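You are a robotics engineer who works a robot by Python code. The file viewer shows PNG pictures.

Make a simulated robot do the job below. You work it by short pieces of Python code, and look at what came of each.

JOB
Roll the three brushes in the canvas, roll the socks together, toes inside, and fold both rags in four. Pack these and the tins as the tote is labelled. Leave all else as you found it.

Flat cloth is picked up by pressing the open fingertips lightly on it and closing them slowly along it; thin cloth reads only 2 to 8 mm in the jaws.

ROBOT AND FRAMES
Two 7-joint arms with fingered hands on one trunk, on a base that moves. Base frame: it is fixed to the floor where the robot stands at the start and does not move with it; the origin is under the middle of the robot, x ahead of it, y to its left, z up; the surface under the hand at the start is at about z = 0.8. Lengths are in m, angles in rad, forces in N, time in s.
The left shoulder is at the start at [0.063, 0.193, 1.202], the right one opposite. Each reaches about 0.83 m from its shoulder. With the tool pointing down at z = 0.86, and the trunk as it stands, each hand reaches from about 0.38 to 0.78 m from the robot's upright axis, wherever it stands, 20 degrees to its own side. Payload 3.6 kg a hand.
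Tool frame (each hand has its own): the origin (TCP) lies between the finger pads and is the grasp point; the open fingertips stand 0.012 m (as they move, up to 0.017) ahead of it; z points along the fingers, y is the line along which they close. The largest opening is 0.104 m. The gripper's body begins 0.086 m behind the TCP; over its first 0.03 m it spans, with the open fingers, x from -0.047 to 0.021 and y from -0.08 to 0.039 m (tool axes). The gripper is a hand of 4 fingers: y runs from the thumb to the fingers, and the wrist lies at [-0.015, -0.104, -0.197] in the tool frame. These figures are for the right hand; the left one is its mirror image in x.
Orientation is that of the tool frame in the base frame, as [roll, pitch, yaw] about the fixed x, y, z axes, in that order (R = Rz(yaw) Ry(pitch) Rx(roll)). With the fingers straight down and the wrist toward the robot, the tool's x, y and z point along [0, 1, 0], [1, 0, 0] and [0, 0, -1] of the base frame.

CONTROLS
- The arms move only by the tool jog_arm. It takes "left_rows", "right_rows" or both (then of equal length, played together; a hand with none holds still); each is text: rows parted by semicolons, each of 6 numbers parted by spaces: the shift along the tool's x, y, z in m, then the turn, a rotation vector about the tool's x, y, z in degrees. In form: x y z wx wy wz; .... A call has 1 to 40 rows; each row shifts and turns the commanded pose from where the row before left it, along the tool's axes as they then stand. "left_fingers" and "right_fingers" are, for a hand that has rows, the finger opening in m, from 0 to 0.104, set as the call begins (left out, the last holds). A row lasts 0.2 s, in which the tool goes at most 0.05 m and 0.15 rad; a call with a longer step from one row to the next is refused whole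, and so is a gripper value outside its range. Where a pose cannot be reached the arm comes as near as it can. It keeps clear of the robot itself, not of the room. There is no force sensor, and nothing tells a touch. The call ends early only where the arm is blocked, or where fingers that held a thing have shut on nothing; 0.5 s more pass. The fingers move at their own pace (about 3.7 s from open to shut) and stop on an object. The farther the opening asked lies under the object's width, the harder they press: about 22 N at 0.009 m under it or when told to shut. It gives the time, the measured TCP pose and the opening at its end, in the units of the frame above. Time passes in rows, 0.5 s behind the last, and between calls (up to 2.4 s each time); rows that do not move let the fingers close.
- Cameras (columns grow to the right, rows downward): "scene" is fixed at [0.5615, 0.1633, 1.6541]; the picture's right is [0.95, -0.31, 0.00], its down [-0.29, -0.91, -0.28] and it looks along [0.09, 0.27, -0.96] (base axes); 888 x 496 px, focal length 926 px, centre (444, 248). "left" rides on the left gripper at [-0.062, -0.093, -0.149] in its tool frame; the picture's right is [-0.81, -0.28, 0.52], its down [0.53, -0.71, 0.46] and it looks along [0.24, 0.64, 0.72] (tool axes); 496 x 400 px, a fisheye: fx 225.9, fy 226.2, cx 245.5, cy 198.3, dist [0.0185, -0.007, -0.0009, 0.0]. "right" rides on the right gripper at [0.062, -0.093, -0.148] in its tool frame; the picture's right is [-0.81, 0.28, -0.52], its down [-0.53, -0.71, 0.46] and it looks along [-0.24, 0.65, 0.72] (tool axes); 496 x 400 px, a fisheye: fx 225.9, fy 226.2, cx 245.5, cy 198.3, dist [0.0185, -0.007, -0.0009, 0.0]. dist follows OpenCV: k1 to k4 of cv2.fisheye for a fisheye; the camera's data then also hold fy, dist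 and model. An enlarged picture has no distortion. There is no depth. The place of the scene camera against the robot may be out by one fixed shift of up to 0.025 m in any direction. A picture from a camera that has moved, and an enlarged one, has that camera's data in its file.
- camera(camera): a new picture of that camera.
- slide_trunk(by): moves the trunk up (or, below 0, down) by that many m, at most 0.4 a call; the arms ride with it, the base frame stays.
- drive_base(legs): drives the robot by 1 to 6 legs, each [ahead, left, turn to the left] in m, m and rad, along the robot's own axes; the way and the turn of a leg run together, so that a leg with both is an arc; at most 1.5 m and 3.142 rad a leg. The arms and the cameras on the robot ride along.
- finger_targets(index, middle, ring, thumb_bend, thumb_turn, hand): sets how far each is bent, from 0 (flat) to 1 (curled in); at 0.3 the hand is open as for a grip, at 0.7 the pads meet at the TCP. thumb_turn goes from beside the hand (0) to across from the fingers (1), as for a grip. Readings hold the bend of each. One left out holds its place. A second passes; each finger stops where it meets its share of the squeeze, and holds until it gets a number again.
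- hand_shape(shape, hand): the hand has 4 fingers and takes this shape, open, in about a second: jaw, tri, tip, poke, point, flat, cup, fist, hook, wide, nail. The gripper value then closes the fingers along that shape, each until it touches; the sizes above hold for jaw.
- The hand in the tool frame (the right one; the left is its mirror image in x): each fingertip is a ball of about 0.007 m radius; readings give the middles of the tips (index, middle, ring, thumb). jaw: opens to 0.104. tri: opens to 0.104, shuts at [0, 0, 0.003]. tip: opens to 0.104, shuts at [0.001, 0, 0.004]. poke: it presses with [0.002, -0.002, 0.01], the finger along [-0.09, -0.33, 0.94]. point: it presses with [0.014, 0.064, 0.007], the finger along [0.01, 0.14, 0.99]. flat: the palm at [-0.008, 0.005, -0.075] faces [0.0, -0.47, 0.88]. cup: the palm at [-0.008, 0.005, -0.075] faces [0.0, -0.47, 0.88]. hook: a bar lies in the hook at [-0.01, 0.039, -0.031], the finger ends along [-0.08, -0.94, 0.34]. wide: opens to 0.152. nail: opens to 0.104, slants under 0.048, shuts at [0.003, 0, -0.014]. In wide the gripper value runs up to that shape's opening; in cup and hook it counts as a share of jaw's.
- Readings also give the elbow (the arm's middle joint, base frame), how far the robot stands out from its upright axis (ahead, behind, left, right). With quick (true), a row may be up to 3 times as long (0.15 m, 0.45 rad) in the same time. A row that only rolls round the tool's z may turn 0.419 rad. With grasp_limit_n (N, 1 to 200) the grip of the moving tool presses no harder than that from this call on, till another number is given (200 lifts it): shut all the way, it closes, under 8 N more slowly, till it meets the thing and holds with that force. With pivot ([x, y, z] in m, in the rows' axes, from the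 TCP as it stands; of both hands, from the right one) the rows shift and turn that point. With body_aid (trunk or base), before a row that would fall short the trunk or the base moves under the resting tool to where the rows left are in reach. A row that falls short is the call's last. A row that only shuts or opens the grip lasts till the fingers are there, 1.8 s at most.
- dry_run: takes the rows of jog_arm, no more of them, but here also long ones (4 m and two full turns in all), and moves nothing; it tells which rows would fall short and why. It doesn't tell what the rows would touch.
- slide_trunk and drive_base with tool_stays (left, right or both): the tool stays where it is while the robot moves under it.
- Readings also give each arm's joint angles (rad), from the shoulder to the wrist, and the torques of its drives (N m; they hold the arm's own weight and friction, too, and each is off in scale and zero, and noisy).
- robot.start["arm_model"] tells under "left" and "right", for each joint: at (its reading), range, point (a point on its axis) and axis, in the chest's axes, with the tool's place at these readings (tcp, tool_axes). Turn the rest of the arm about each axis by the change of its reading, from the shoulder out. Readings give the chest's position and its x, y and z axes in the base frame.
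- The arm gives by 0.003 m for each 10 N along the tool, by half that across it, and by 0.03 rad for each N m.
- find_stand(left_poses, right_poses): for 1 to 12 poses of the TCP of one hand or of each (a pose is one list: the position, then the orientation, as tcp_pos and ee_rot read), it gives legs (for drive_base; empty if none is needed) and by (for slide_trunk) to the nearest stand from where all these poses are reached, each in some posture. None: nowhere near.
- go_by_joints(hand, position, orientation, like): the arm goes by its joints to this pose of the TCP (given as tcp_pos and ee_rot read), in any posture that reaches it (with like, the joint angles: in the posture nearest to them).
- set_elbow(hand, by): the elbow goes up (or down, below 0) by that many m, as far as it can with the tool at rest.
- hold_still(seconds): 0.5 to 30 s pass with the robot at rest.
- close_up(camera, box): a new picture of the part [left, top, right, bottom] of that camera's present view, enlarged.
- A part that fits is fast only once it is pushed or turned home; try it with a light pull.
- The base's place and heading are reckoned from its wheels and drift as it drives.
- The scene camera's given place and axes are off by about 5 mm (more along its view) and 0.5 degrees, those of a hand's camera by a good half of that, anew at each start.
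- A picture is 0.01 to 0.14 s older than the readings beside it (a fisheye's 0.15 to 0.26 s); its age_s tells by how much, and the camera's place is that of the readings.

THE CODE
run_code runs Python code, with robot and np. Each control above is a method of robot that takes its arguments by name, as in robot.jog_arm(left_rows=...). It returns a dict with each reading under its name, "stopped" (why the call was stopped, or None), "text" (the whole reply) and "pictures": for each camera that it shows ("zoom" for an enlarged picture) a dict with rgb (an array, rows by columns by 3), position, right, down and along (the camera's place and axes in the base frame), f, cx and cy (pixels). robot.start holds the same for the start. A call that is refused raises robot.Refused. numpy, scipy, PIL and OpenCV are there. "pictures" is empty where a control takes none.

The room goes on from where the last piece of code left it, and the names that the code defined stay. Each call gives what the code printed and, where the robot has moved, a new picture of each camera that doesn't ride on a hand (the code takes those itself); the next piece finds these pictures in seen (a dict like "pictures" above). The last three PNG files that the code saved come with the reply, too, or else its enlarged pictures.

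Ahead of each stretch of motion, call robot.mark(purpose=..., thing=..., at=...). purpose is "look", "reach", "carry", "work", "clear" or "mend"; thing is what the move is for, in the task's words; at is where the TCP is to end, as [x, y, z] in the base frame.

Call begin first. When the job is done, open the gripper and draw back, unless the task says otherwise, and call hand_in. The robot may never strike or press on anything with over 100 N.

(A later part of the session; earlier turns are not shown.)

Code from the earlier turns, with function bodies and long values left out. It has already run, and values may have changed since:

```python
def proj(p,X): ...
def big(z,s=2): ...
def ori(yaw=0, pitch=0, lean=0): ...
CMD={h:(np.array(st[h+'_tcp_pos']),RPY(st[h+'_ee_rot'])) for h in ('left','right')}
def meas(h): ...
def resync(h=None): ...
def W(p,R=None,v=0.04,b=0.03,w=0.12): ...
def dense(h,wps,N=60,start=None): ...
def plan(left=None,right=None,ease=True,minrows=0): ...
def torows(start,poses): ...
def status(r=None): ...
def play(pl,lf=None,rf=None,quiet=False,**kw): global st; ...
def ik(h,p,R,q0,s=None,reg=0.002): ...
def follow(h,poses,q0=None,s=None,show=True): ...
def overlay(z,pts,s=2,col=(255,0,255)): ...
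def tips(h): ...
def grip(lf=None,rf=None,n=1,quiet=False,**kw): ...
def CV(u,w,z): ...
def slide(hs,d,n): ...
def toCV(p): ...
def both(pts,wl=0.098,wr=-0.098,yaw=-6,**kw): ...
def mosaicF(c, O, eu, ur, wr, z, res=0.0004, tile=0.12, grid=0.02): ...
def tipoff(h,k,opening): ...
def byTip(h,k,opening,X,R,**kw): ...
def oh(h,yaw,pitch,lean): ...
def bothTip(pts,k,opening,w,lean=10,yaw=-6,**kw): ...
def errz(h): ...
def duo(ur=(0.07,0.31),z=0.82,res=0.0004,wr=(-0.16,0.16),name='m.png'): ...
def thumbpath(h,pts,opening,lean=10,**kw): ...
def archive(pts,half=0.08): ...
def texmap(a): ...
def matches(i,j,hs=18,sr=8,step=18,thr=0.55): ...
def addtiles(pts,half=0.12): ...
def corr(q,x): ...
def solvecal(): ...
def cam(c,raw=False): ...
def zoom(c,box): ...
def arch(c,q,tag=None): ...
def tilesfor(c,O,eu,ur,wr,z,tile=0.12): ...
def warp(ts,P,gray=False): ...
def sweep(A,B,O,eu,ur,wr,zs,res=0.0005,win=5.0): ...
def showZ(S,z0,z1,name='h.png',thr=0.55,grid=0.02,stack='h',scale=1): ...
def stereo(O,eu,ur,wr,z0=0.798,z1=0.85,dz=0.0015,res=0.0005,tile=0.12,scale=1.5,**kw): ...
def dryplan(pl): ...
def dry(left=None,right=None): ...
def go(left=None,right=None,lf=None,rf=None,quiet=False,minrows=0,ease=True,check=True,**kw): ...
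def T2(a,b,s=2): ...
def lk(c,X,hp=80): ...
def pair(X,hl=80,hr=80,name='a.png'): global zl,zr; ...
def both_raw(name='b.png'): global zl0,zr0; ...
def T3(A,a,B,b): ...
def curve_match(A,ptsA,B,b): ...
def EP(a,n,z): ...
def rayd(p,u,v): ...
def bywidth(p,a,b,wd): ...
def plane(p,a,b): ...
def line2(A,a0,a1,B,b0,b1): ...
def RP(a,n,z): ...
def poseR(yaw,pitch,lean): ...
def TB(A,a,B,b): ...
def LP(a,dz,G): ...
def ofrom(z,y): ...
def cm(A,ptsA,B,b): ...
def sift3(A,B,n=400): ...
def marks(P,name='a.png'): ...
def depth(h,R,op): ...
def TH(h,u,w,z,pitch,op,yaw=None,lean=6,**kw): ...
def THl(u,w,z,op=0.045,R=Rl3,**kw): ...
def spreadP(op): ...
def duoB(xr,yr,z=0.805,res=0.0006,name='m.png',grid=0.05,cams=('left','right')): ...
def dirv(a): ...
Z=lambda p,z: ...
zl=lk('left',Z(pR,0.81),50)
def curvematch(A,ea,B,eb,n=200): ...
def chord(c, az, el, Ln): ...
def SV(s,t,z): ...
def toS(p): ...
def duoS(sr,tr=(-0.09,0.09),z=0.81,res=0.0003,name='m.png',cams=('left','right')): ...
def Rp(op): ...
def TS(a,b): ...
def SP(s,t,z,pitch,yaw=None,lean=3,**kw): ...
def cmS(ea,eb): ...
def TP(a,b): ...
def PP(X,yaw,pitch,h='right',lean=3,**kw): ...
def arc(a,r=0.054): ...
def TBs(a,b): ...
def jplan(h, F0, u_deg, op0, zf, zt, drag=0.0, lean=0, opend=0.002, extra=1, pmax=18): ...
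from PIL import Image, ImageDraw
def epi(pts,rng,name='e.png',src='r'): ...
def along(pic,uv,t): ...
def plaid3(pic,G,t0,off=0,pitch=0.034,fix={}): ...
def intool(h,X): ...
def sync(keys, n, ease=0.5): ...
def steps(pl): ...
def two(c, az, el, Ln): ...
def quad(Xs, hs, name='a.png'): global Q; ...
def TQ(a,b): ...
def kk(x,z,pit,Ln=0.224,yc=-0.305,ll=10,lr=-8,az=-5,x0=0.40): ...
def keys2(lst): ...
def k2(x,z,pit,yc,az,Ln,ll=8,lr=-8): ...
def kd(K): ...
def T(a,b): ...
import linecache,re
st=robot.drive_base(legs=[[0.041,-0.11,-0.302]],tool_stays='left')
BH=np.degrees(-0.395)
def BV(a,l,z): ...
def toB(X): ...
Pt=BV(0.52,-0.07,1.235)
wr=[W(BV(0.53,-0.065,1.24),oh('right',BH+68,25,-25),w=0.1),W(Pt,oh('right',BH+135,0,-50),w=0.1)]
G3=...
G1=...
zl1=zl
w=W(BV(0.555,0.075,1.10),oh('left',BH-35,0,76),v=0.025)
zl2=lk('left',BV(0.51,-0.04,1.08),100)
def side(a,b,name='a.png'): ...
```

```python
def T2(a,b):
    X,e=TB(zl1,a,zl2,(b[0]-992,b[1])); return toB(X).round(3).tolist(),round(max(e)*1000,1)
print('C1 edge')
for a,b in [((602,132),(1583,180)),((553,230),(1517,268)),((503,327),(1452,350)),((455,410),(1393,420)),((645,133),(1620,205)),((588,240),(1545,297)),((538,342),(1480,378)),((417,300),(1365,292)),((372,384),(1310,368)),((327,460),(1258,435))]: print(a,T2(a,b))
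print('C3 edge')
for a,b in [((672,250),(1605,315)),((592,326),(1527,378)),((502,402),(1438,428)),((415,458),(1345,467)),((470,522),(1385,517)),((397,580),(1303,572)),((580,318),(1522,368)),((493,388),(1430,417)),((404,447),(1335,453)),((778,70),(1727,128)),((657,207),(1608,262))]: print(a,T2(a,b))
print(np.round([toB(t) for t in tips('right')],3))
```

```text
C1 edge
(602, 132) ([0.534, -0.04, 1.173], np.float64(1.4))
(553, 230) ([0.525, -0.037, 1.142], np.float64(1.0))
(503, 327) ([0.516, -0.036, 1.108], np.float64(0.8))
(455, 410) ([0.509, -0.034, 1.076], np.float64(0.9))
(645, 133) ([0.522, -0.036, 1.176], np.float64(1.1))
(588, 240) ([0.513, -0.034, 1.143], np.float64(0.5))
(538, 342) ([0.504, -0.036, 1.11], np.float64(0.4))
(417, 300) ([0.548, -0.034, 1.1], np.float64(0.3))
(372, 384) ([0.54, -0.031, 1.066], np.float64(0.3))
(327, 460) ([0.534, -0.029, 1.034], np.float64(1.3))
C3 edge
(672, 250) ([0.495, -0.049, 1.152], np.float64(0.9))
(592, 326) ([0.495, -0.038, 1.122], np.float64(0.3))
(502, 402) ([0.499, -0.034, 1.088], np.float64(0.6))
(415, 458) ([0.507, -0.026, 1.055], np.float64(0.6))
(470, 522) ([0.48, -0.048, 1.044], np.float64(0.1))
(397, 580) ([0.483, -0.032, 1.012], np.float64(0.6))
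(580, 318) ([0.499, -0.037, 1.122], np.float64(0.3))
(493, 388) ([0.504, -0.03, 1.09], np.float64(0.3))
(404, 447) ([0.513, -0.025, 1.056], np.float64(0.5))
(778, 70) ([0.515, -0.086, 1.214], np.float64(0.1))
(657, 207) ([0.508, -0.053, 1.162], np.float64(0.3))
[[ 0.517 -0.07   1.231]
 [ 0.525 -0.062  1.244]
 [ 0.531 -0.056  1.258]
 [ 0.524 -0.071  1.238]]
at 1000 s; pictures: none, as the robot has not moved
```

```python
Ra=oh('left',BH-14,0,84)
wA=byTip('left','middle',0.032,BV(0.511,-0.005,1.165),Ra,v=0.025)
robot.mark(purpose='reach',thing='blue rag corner',at=list(map(float,wA['p'])))
try: go(left=[byTip('left','middle',0.032,BV(0.53,0.03,1.15),oh('left',BH-22,0,81),v=0.025),wA])
except Exception as e: print(e)
zl3=lk('left',BV(0.505,-0.045,1.15),70)
side(zl2,zl3)
print(np.round([toB(t) for t in tips('left')],3))
for nm,X in [('C1e',(0.522,-0.036,1.176)),('C1e',(0.513,-0.034,1.143)),('C3x',(0.495,-0.049,1.152)),('C3x',(0.495,-0.038,1.122))]: print(nm,np.round(proj(zl3,BV(*X))*2)+[992,0])
```

```text
left: p=[ 0.385  -0.6596  1.1757] err=[-0.2 -0.1 -0.7]mm 0.4deg open=0.0311 q=[ 1.65  0.98 -1.2   1.99  2.16 -0.3   0.77]
right: p=[ 0.3832 -0.7381  1.2382] err=[-2.4  1.1  3.2]mm 0.5deg open=0.0 q=[ 1.96  0.74 -0.92  1.55  2.18 -1.38 -1.74]
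t 1002.6 stopped None chest [-0.0302, -0.4897, 1.2102] base [-0.0674, -0.4747, -0.395]
[[ 0.51  -0.007  1.181]
 [ 0.511 -0.006  1.164]
 [ 0.513  0.     1.15 ]
 [ 0.465  0.006  1.176]]
C1e [1538.  279.]
C1e [1404.  432.]
C3x [1536.  504.]
C3x [1367.  594.]
at 1003 s; pictures: scene, a.png
```

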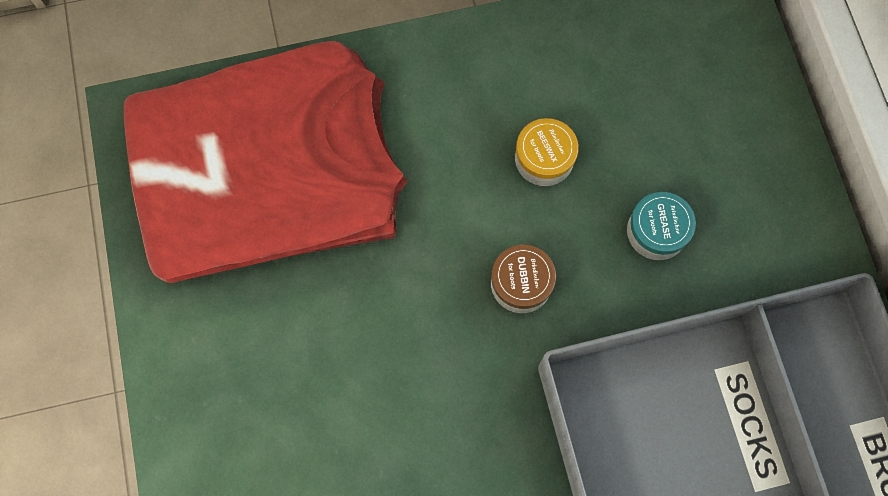

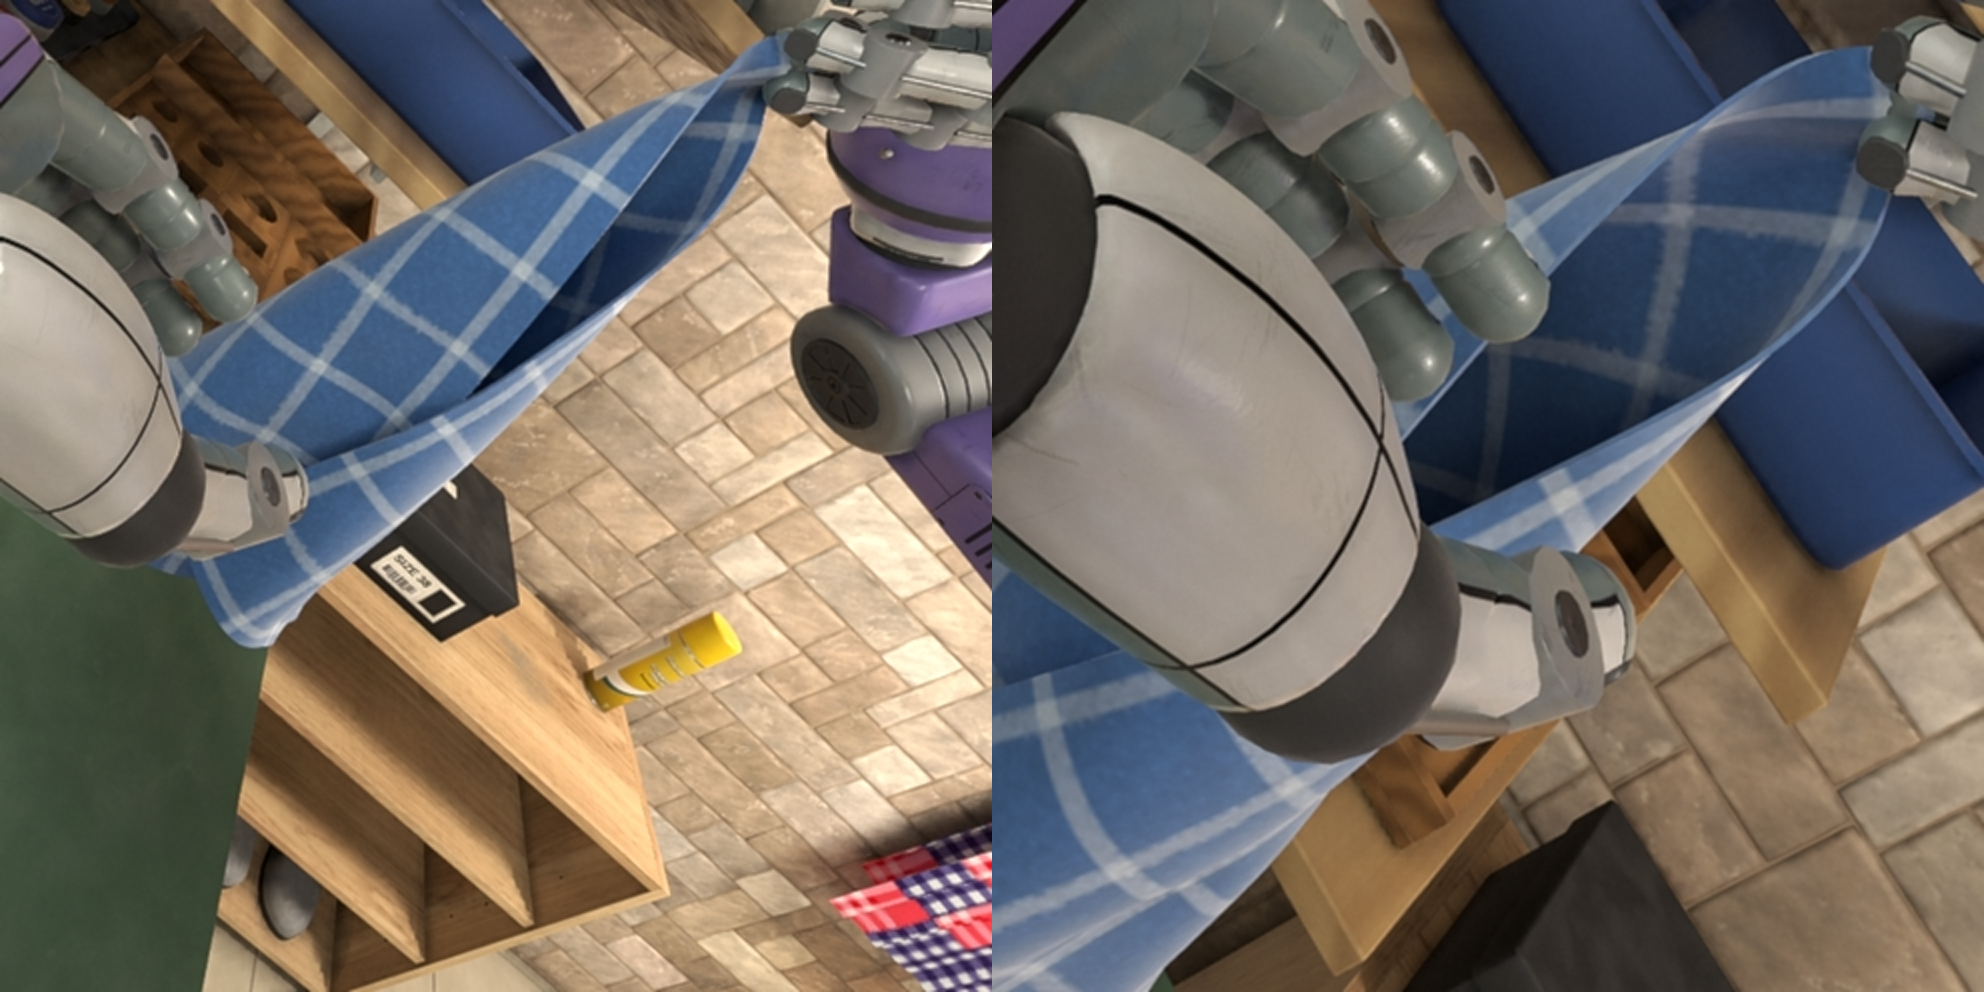

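```python
ws=[byTip('left','middle',0.032,BV(0.504,-0.035,1.170),oh('left',BH-8,0,84),v=0.012),byTip('left','middle',0.032,BV(0.510,-0.068,1.168),oh('left',BH-6,0,84),v=0.012)]
robot.mark(purpose='reach',thing='blue rag corner',at=list(map(float,ws[-1]['p'])))
try: go(left=ws)
except Exception as e: print(e)
zl4=lk('left',BV(0.50,-0.055,1.15),70)
side(zl3,zl4)
print(np.round([toB(t) for t in tips('left')],3))
```

```text
left: p=[ 0.3579 -0.72    1.1784] err=[ 0.  -0.2 -1. ]mm 0.5deg open=0.0311 q=[ 2.44  0.75 -2.15  2.1   2.3   0.36  0.96]
right: p=[ 0.3833 -0.7381  1.2381] err=[-2.3  1.1  3.1]mm 0.5deg open=0.0 q=[ 1.96  0.74 -0.92  1.55  2.18 -1.38 -1.74]
t 1004.6 stopped None chest [-0.0302, -0.4897, 1.2106] base [-0.0674, -0.4747, -0.395]
[[ 0.509 -0.07   1.184]
 [ 0.51  -0.069  1.167]
 [ 0.511 -0.062  1.152]
 [ 0.463 -0.063  1.178]]
at 1005 s; pictures: scene, a.png
```

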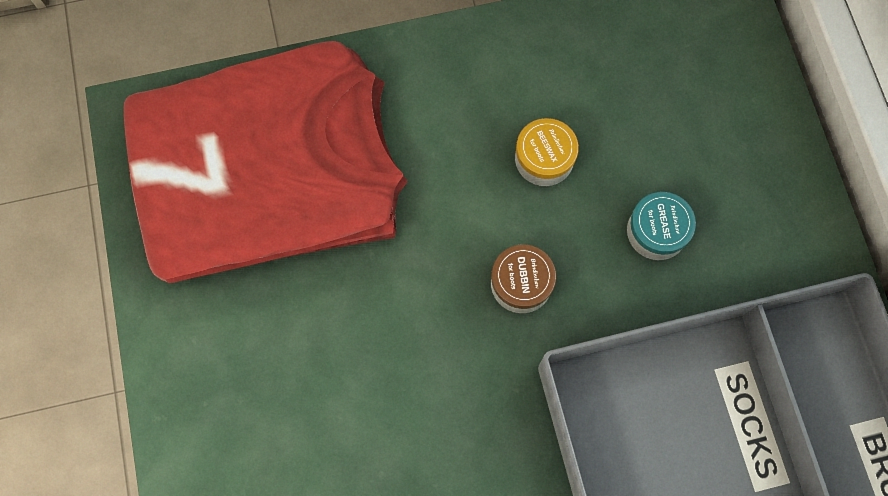

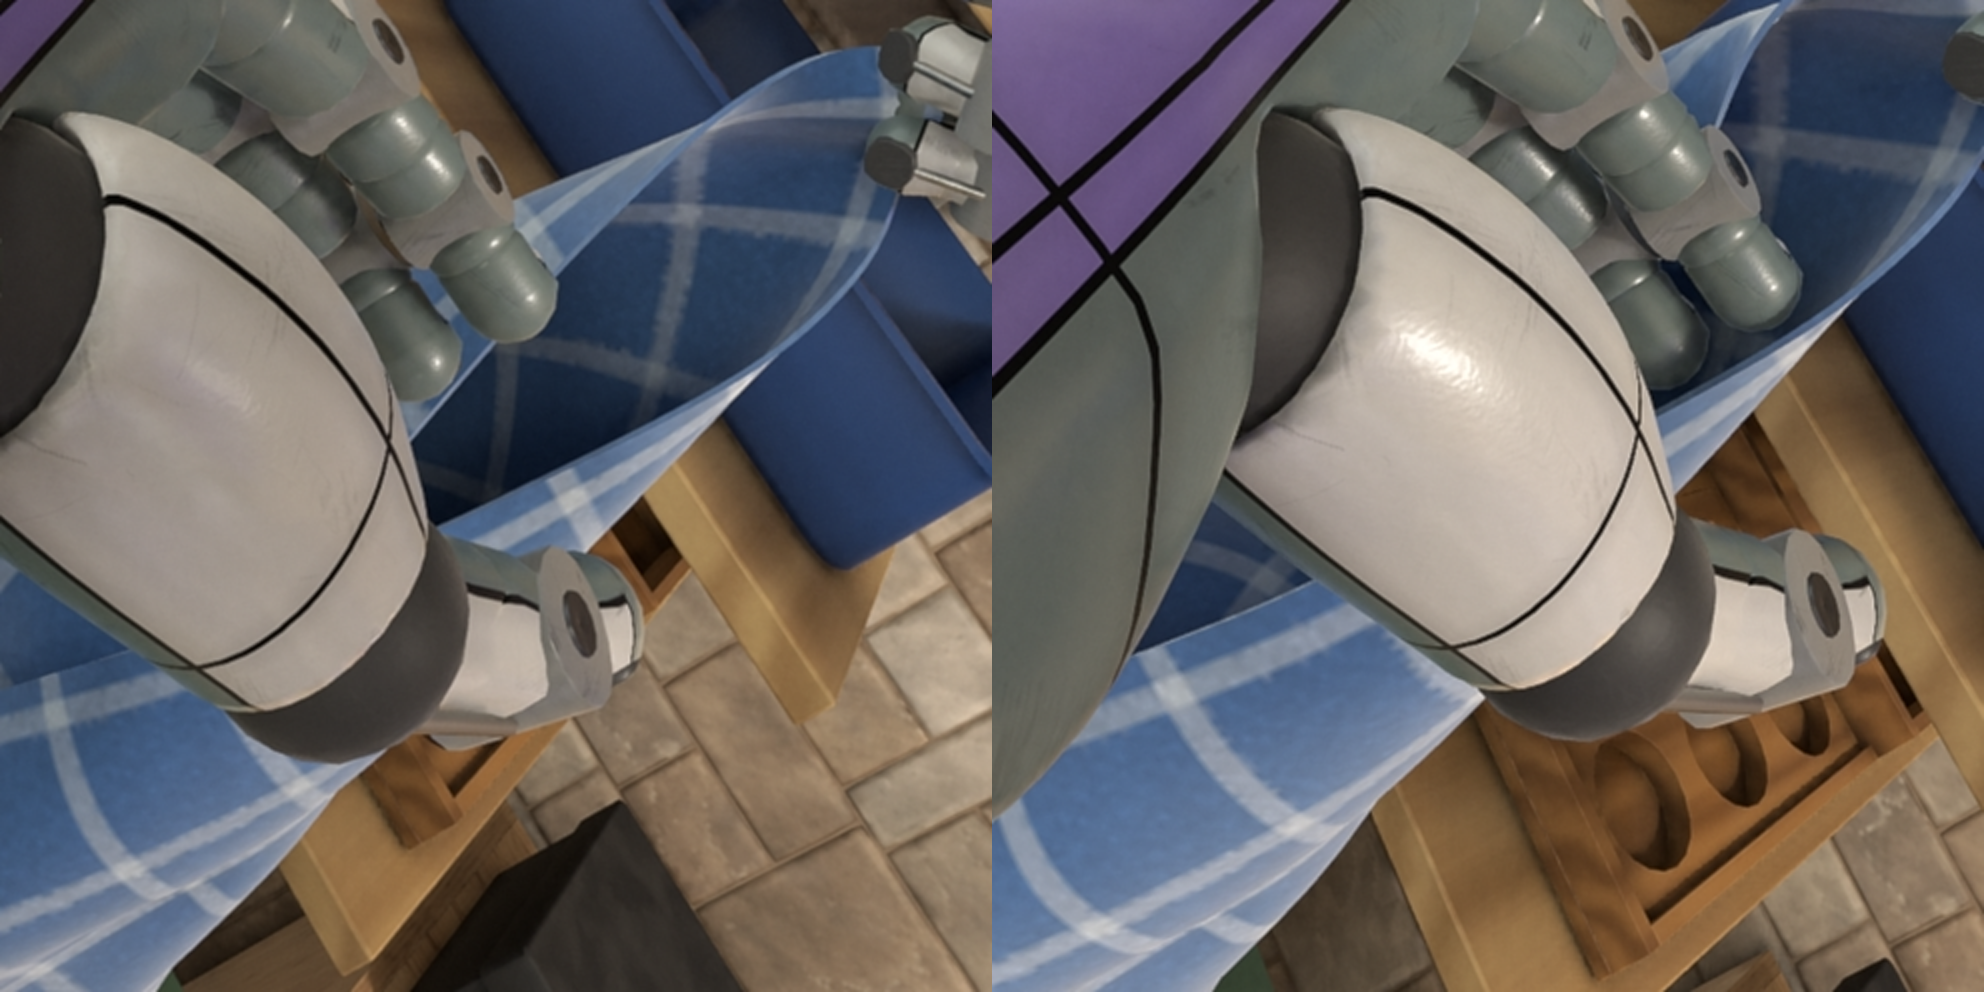

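```python
ws=[byTip('left','middle',0.032,BV(0.503,-0.062,1.11),oh('left',BH-10,0,80),v=0.015),
    byTip('left','middle',0.032,BV(0.503,-0.055,1.06),oh('left',BH-18,0,77),v=0.015),
    byTip('left','middle',0.032,BV(0.506,-0.049,1.02),oh('left',BH-26,0,76),v=0.015)]
robot.mark(purpose='reach',thing='blue rag corner',at=list(map(float,ws[-1]['p'])))
try: go(left=ws)
except Exception as e: print(e)
pair(BV(0.495,-0.04,1.01),80,45)
print(np.round([toB(t) for t in tips('left')],3))
```

```text
left: p=[ 0.3661 -0.696   1.0305] err=[-0.1 -0.  -1.1]mm 0.4deg open=0.0311 q=[ 2.18  0.65 -2.28  1.7   0.84  0.55  2.06]
right: p=[ 0.3835 -0.7379  1.2382] err=[-2.1  1.3  3.2]mm 0.5deg open=0.0 q=[ 1.96  0.74 -0.92  1.55  2.18 -1.38 -1.74]
t 1008.2 stopped None chest [-0.0299, -0.4896, 1.2101] base [-0.0674, -0.4747, -0.395]
right pic starts at col 992 (992, 992, 3) (992, 992, 3)
[[ 0.503 -0.053  1.035]
 [ 0.505 -0.05   1.018]
 [ 0.509 -0.042  1.005]
 [ 0.462 -0.03   1.03 ]]
at 1009 s; pictures: scene, a.png
```

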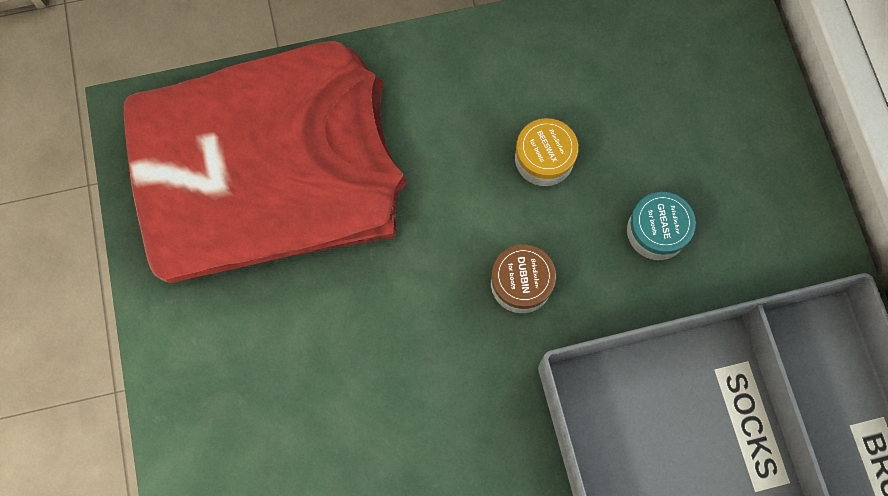

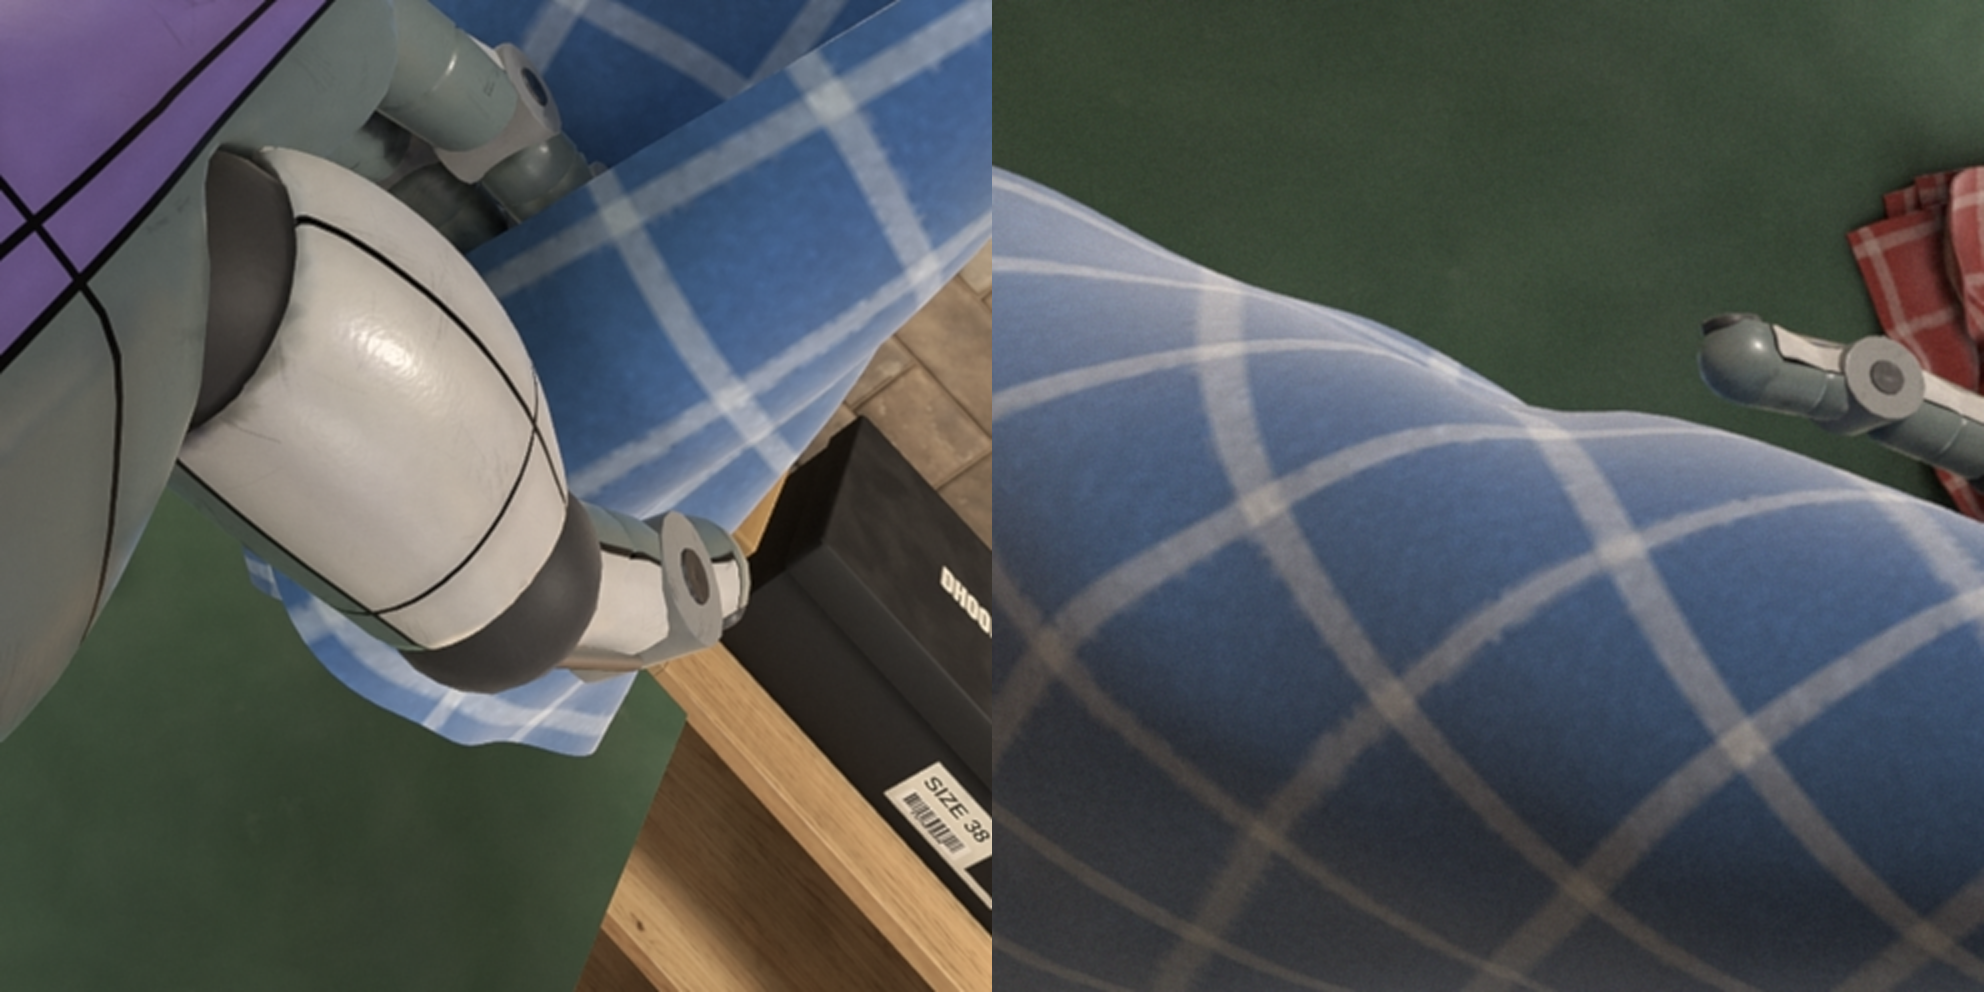

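```python
G={(2,0):(620,218),(3,0):(828,100),(2,1):(730,397),(3,1):(925,268)}
for pit in (0.035,0.036):
    r,e=plaid3(zl,G,{(2,0):0.165,(3,0):0.16,(2,1):0.185,(3,1):0.18},pitch=pit); print(round(e,4))
    for k,v in r.items(): print(k,toB(v[0]).round(3),round(v[1],3),np.round(intool('left',v[0]),3))
zz=lk('left',BV(0.495,-0.04,1.08),130); Image.fromarray(np.array(big(zz))[...,:3].astype(np.uint8)).save('a.png')
```

```text
0.0006
(2, 0) [ 0.509 -0.031  1.053] 0.174 [-0.017  0.018 -0.021]
(3, 0) [ 0.503 -0.039  1.086] 0.169 [-0.051  0.017 -0.02 ]
(2, 1) [ 0.481 -0.048  1.042] 0.188 [-0.013  0.001  0.008]
(3, 1) [ 0.48  -0.062  1.075] 0.189 [-0.048  0.006  0.013]
0.0006
(2, 0) [ 0.51  -0.035  1.051] 0.179 [-0.016  0.021 -0.018]
(3, 0) [ 0.505 -0.044  1.085] 0.173 [-0.051  0.02  -0.016]
(2, 1) [ 0.482 -0.053  1.04 ] 0.194 [-0.011  0.003  0.013]
(3, 1) [ 0.48  -0.067  1.074] 0.195 [-0.048  0.008  0.018]
at 1009 s; pictures: a.png
```

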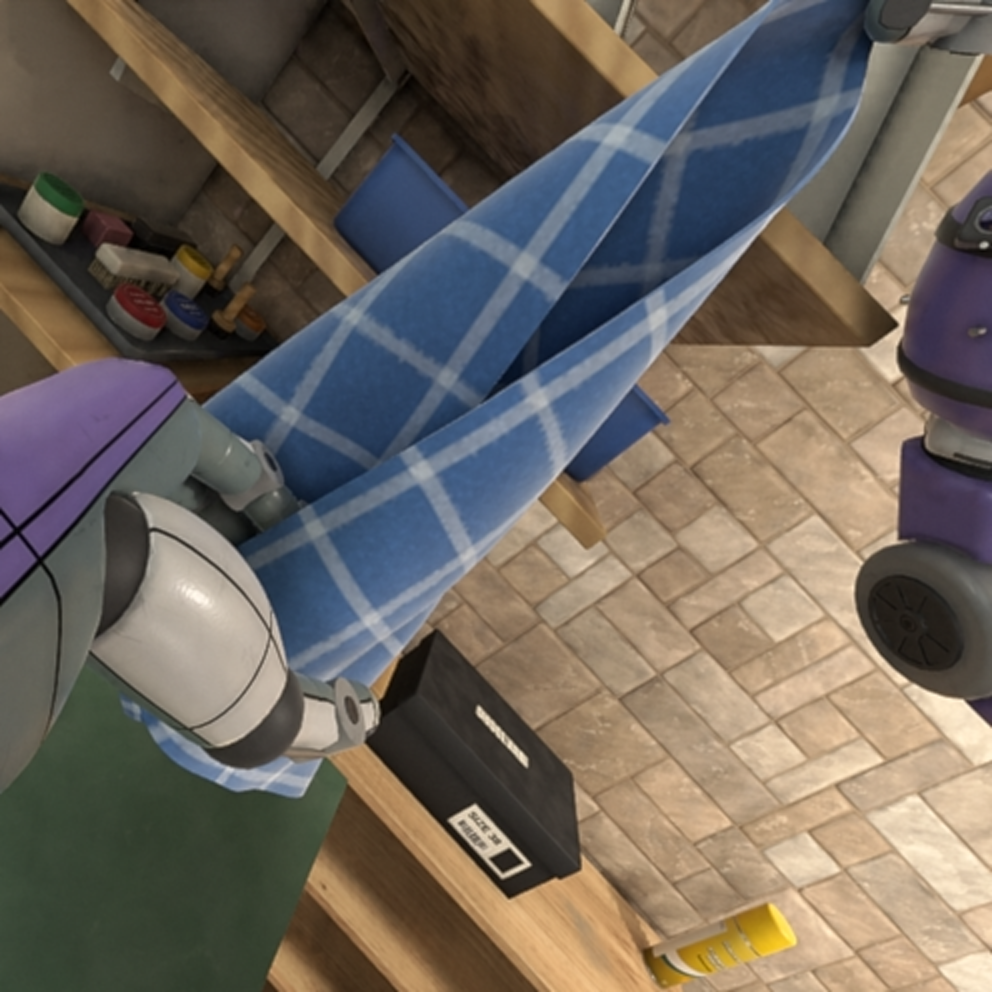

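```python
p,R=CMD['left']
Xm=p+R@(tipoff('left','middle',0.032)+np.array([0.038,0.0,-0.018]))
print(toB(Xm))
w=byTip('left','middle',0.032,Xm,oh('left',BH-36,0,76),v=0.012)
robot.mark(purpose='reach',thing='blue rag corner',at=list(map(float,w['p'])))
try: go(left=[w])
except Exception as e: print(e)
pair(BV(0.50,-0.03,1.0),80,80)
print(np.round([toB(t) for t in tips('left')],3))
```

```text
[ 0.5177 -0.025   0.9875]
left: p=[ 0.3904 -0.676   0.9986] err=[ 0.8  0.1 -0.5]mm 0.3deg open=0.0311 q=[ 2.06  0.57 -2.26  1.37  0.53  0.86  2.31]
right: p=[ 0.3835 -0.7378  1.2381] err=[-2.1  1.4  3.1]mm 0.5deg open=0.0 q=[ 1.96  0.74 -0.92  1.55  2.18 -1.38 -1.74]
t 1010.1 stopped None chest [-0.0299, -0.4895, 1.2104] base [-0.0674, -0.4747, -0.395]
right pic starts at col 992 (992, 992, 3) (992, 992, 3)
[[ 0.515 -0.028  1.003]
 [ 0.518 -0.025  0.987]
 [ 0.523 -0.018  0.973]
 [ 0.479  0.002  0.998]]
at 1011 s; pictures: scene, a.png
```

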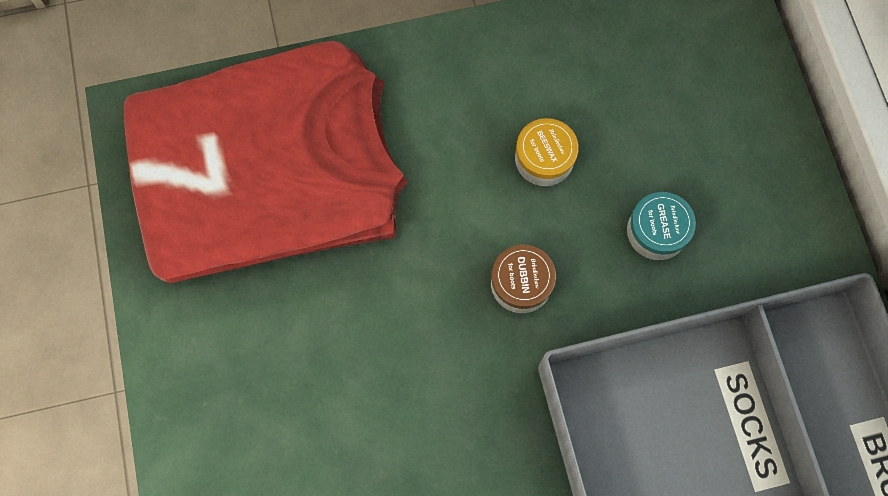

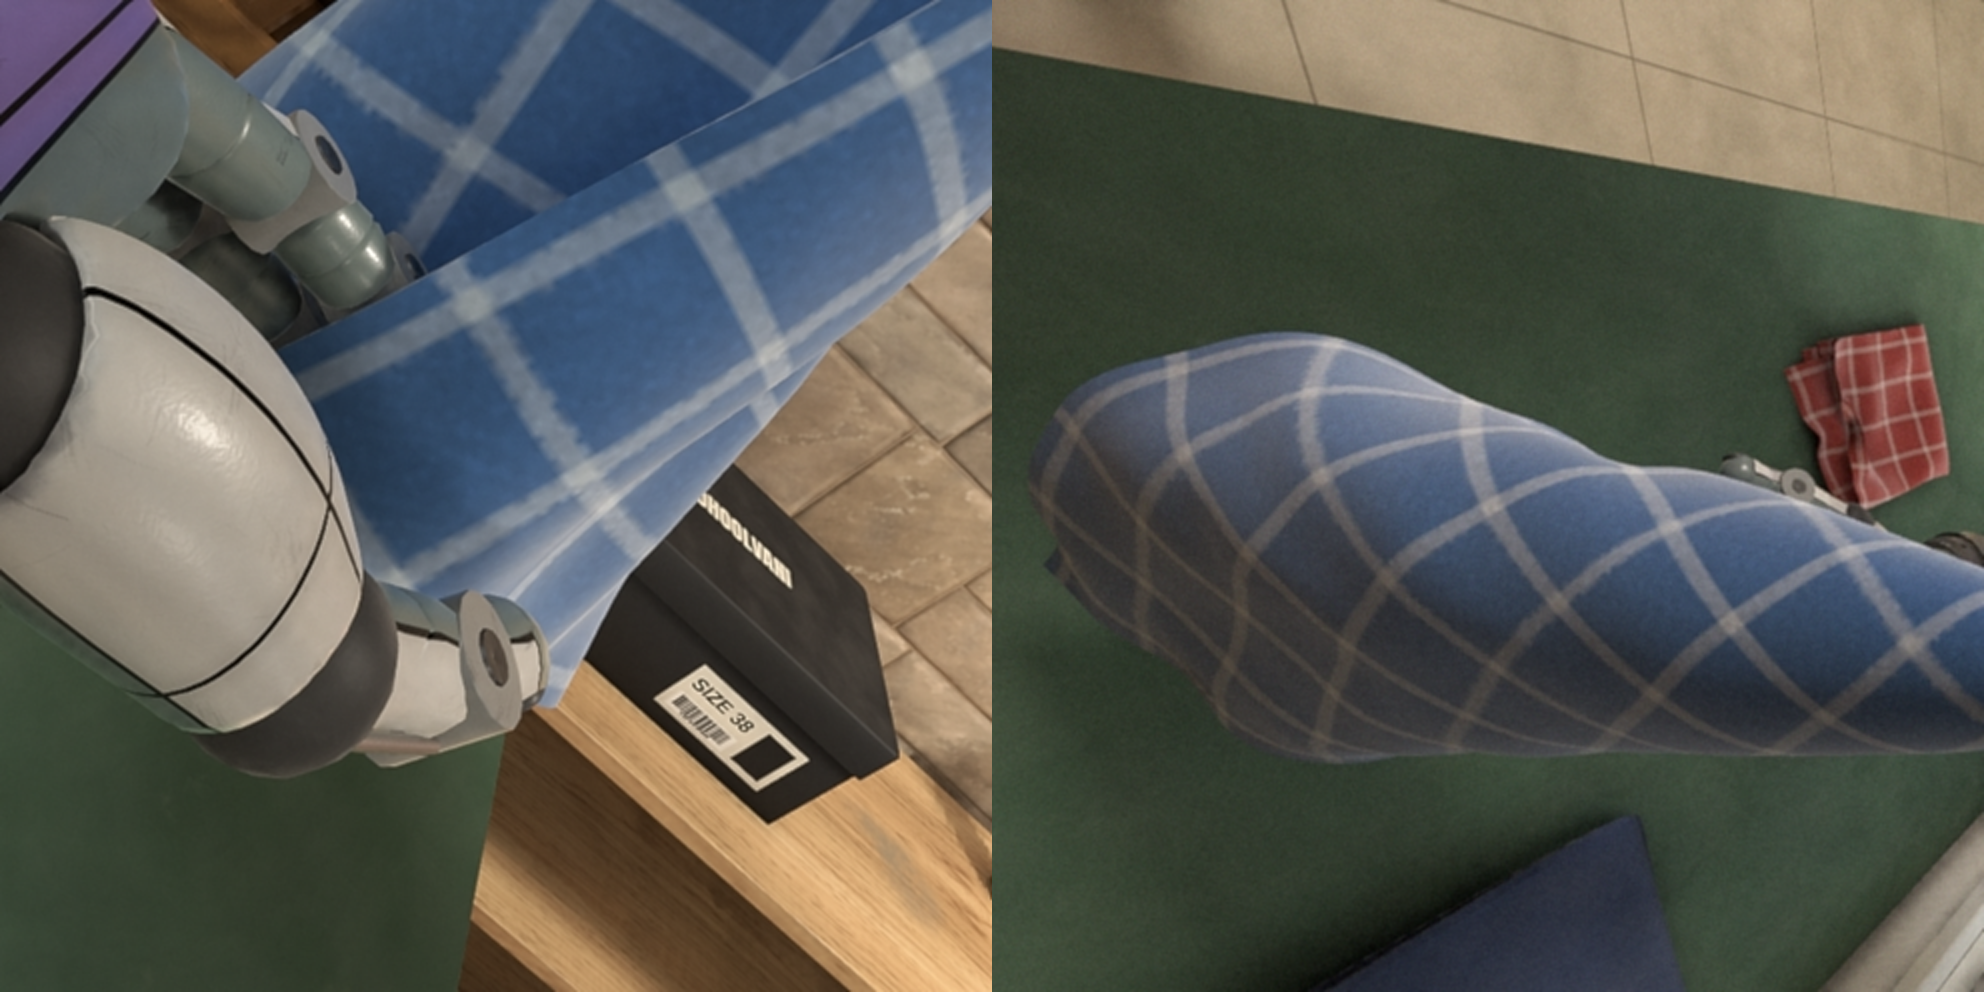

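```python
G={(1,0):(472,303),(2,0):(685,187),(3,0):(912,68),(1,1):(583,480),(2,1):(772,355),(0,1):(410,578)}
for pit in (0.035,0.0355):
    r,e=plaid3(zl,G,{(1,0):0.18,(2,0):0.175,(3,0):0.178,(1,1):0.2,(2,1):0.2,(0,1):0.21},pitch=pit); print(round(e,4))
    for k,v in r.items(): print(k,toB(v[0]).round(3),round(v[1],3),np.round(intool('left',v[0]),3))
```

```text
0.0004
(1, 0) [ 0.519 -0.017  1.022] 0.182 [-0.021  0.02  -0.011]
(2, 0) [ 0.512 -0.026  1.055] 0.179 [-0.056  0.019 -0.009]
(3, 0) [ 0.504 -0.036  1.088] 0.185 [-0.09   0.019 -0.004]
(1, 1) [ 0.488 -0.028  1.012] 0.196 [-0.018  0.001  0.018]
(2, 1) [ 0.484 -0.044  1.044] 0.2 [-0.052  0.007  0.024]
(0, 1) [ 0.493 -0.024  0.978] 0.209 [0.017 0.003 0.019]
0.0004
(1, 0) [ 0.519 -0.019  1.021] 0.185 [-0.02   0.022 -0.009]
(2, 0) [ 0.512 -0.028  1.055] 0.182 [-0.056  0.02  -0.007]
(3, 0) [ 0.504 -0.039  1.088] 0.188 [-0.091  0.02  -0.002]
(1, 1) [ 0.488 -0.031  1.011] 0.199 [-0.017  0.003  0.02 ]
(2, 1) [ 0.484 -0.046  1.043] 0.203 [-0.052  0.008  0.027]
(0, 1) [ 0.493 -0.026  0.977] 0.212 [0.018 0.004 0.022]
at 1011 s; pictures: none, as the robot has not moved
```

```python
pl=[];n=7
for i in range(1,n+1):
    f=i/n; op=max(0.003,0.0325-0.0056*i); ff=min(1,f*1.6)
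    R=oh('left',BH-36-12*ff,0,76)
    w=byTip('left','middle',op,Xm+ff*(BV(-0.002,0.001,0)-BV(0,0,0)+[0,0,-0.003]),R)
    pl.append((w['p'],R))
pl+=[pl[-1]]
if dryplan({'left':pl}):
    robot.mark(purpose='work',thing='blue rag corner',at=list(map(float,pl[-1][0])))
    play({'left':pl},lf=0.0,grasp_limit_n=15)
pair(BV(0.51,-0.02,1.0),70,80)
print(toB(CMD['left'][0]),toB(CMD['right'][0]),np.linalg.norm(CMD['left'][0]-CMD['right'][0]))
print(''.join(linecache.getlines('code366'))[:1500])
```

```text
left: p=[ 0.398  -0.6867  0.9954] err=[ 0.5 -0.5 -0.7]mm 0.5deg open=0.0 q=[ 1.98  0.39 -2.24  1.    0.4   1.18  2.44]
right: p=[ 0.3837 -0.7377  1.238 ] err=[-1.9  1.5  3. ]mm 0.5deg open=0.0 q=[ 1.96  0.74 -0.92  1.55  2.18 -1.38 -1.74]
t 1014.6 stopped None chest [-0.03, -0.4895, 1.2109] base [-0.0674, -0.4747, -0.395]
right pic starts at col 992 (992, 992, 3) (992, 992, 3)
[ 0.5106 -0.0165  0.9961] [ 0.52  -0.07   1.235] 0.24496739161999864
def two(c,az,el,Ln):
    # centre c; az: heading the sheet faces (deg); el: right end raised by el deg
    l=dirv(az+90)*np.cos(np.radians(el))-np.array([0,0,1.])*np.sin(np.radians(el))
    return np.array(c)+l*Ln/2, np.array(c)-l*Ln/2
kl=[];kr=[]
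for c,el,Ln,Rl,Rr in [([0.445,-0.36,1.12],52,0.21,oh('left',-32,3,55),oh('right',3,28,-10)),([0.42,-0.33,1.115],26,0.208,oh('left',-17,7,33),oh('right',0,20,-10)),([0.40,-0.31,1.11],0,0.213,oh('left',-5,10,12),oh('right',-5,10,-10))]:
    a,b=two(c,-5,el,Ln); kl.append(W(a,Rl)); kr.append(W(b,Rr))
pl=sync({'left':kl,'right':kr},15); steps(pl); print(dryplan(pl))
at 1015 s; pictures: scene, a.png
```

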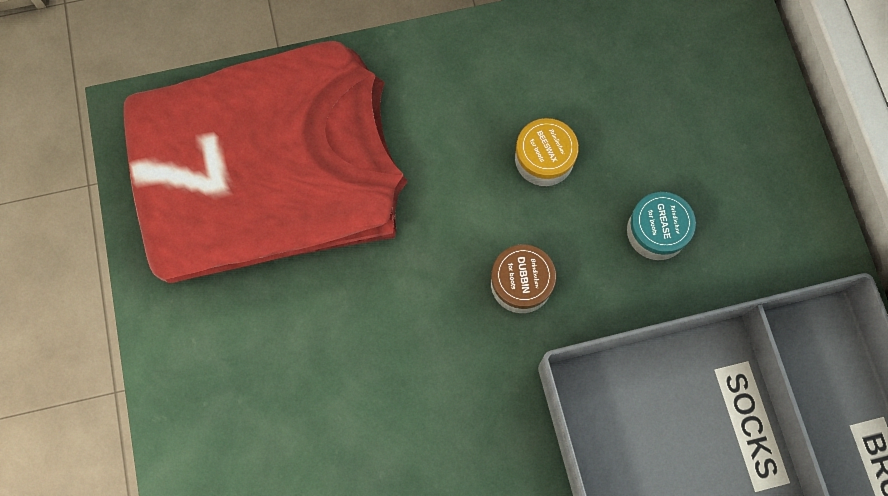

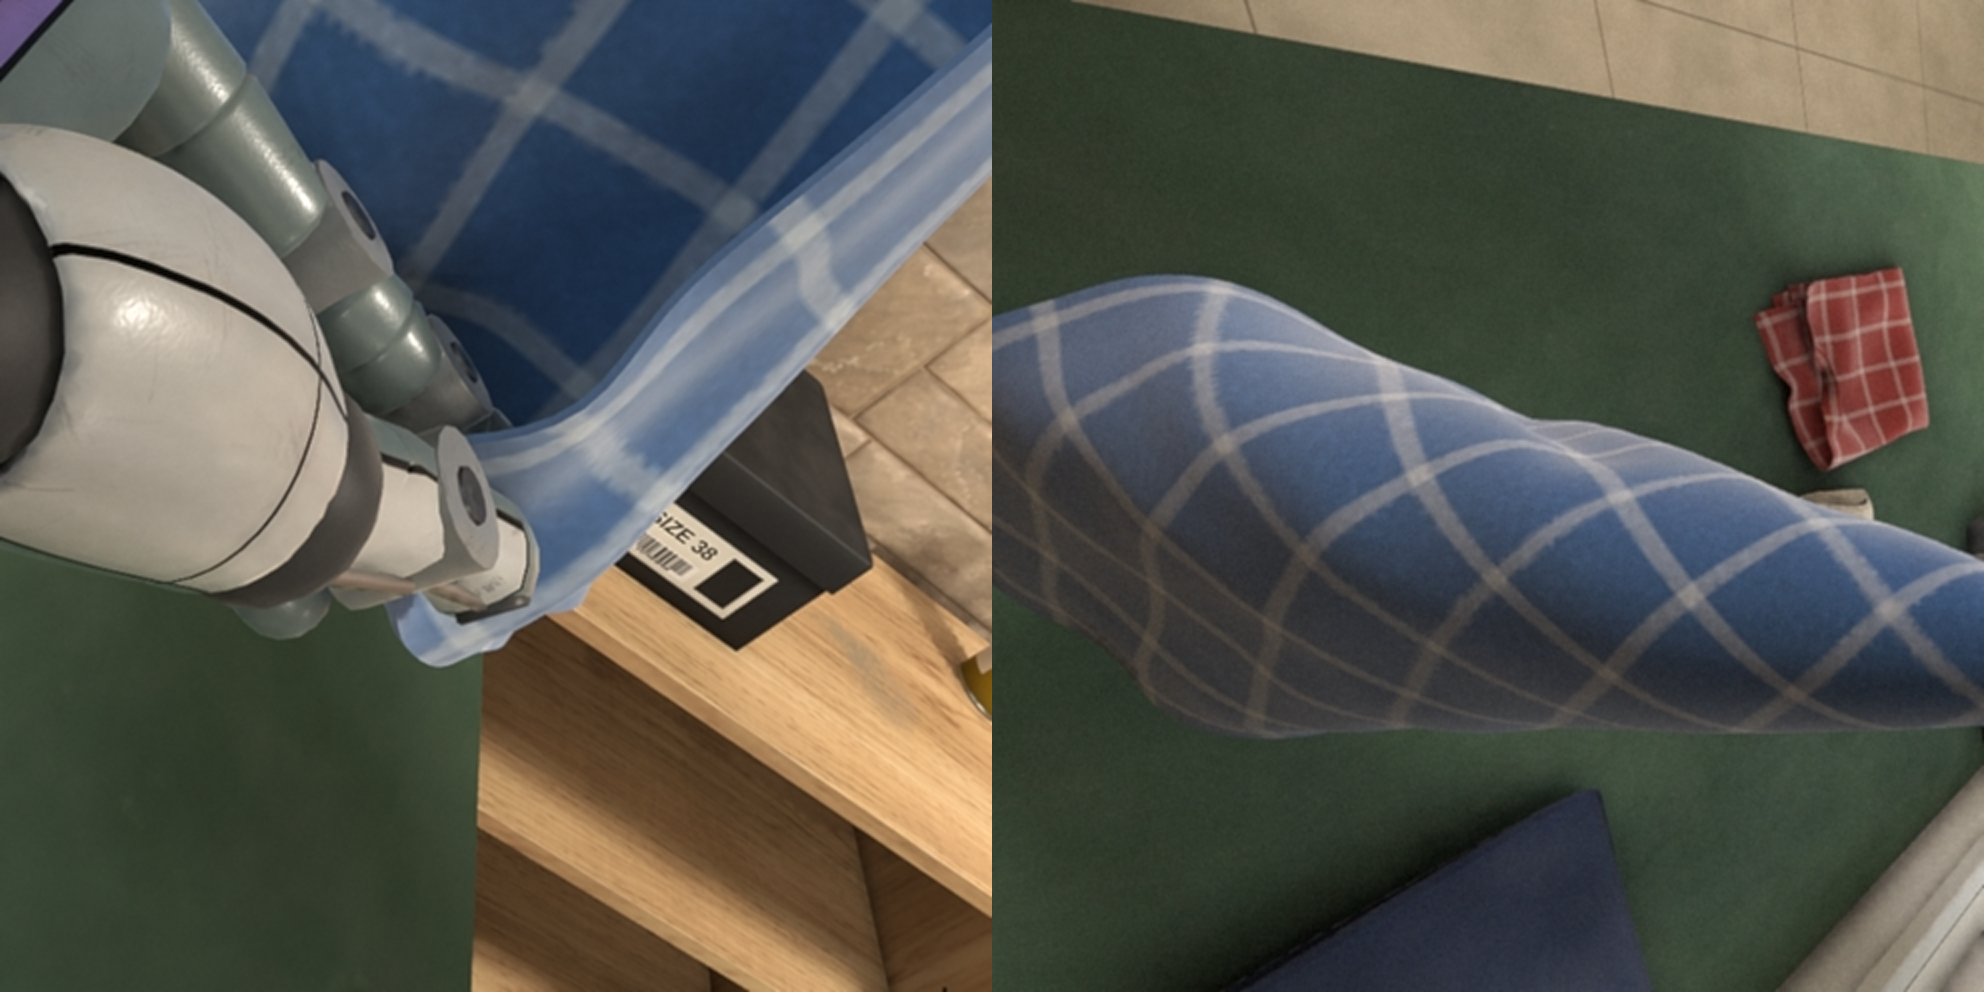

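```python
kl=[];kr=[]
for c,el,Ln,Rl,Rr in [((0.515,-0.02,1.125),55,0.228,oh('left',BH-20,3,60),oh('right',BH+88,18,-33)),((0.50,-0.01,1.125),28,0.225,oh('left',BH-6,7,36),oh('right',BH+40,20,-17)),((0.48,0.0,1.12),0,0.228,oh('left',BH,10,12),oh('right',BH,10,-10))]:
    a,b=two(BV(*c),BH,el,Ln); kl.append(W(a,Rl)); kr.append(W(b,Rr))
pl=sync({'left':kl,'right':kr},24,ease=0.35); steps(pl); ok=dryplan(pl); print(ok)
if ok:
    robot.mark(purpose='work',thing='blue rag',at=list(map(float,kr[-1]['p'])))
    try: play(pl)
    except Exception as e: print(e)
    both_raw()
    pair(BV(0.48,0,1.0),110,110)
```

```text
left max step 0.0095 max rot 0.079
right max step 0.0083 max rot 0.122
dist [0.243 0.241 0.239 0.237 0.235 0.233 0.231 0.229 0.227 0.226 0.225 0.225 0.225 0.225 0.225 0.225 0.224 0.224 0.224 0.225 0.225 0.226 0.227 0.228]
True
left: p=[ 0.4191 -0.5546  1.1195] err=[-0.4 -0.6 -0.5]mm 0.2deg open=0.0 q=[ 2.95  0.84 -2.31  2.31  1.14 -0.88  1.69]
right: p=[ 0.3328 -0.7645  1.1204] err=[ 1.  -0.1  0.4]mm 0.4deg open=0.0 q=[ 2.14  0.71 -1.36  2.24  0.97 -1.82  1.33]
t 1022.4 stopped None chest [-0.0278, -0.4911, 1.2109] base [-0.0674, -0.4747, -0.395]
right pic starts at col 992 (992, 992, 3) (992, 992, 3)
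at 1023 s; pictures: scene, b.png, a.png
```

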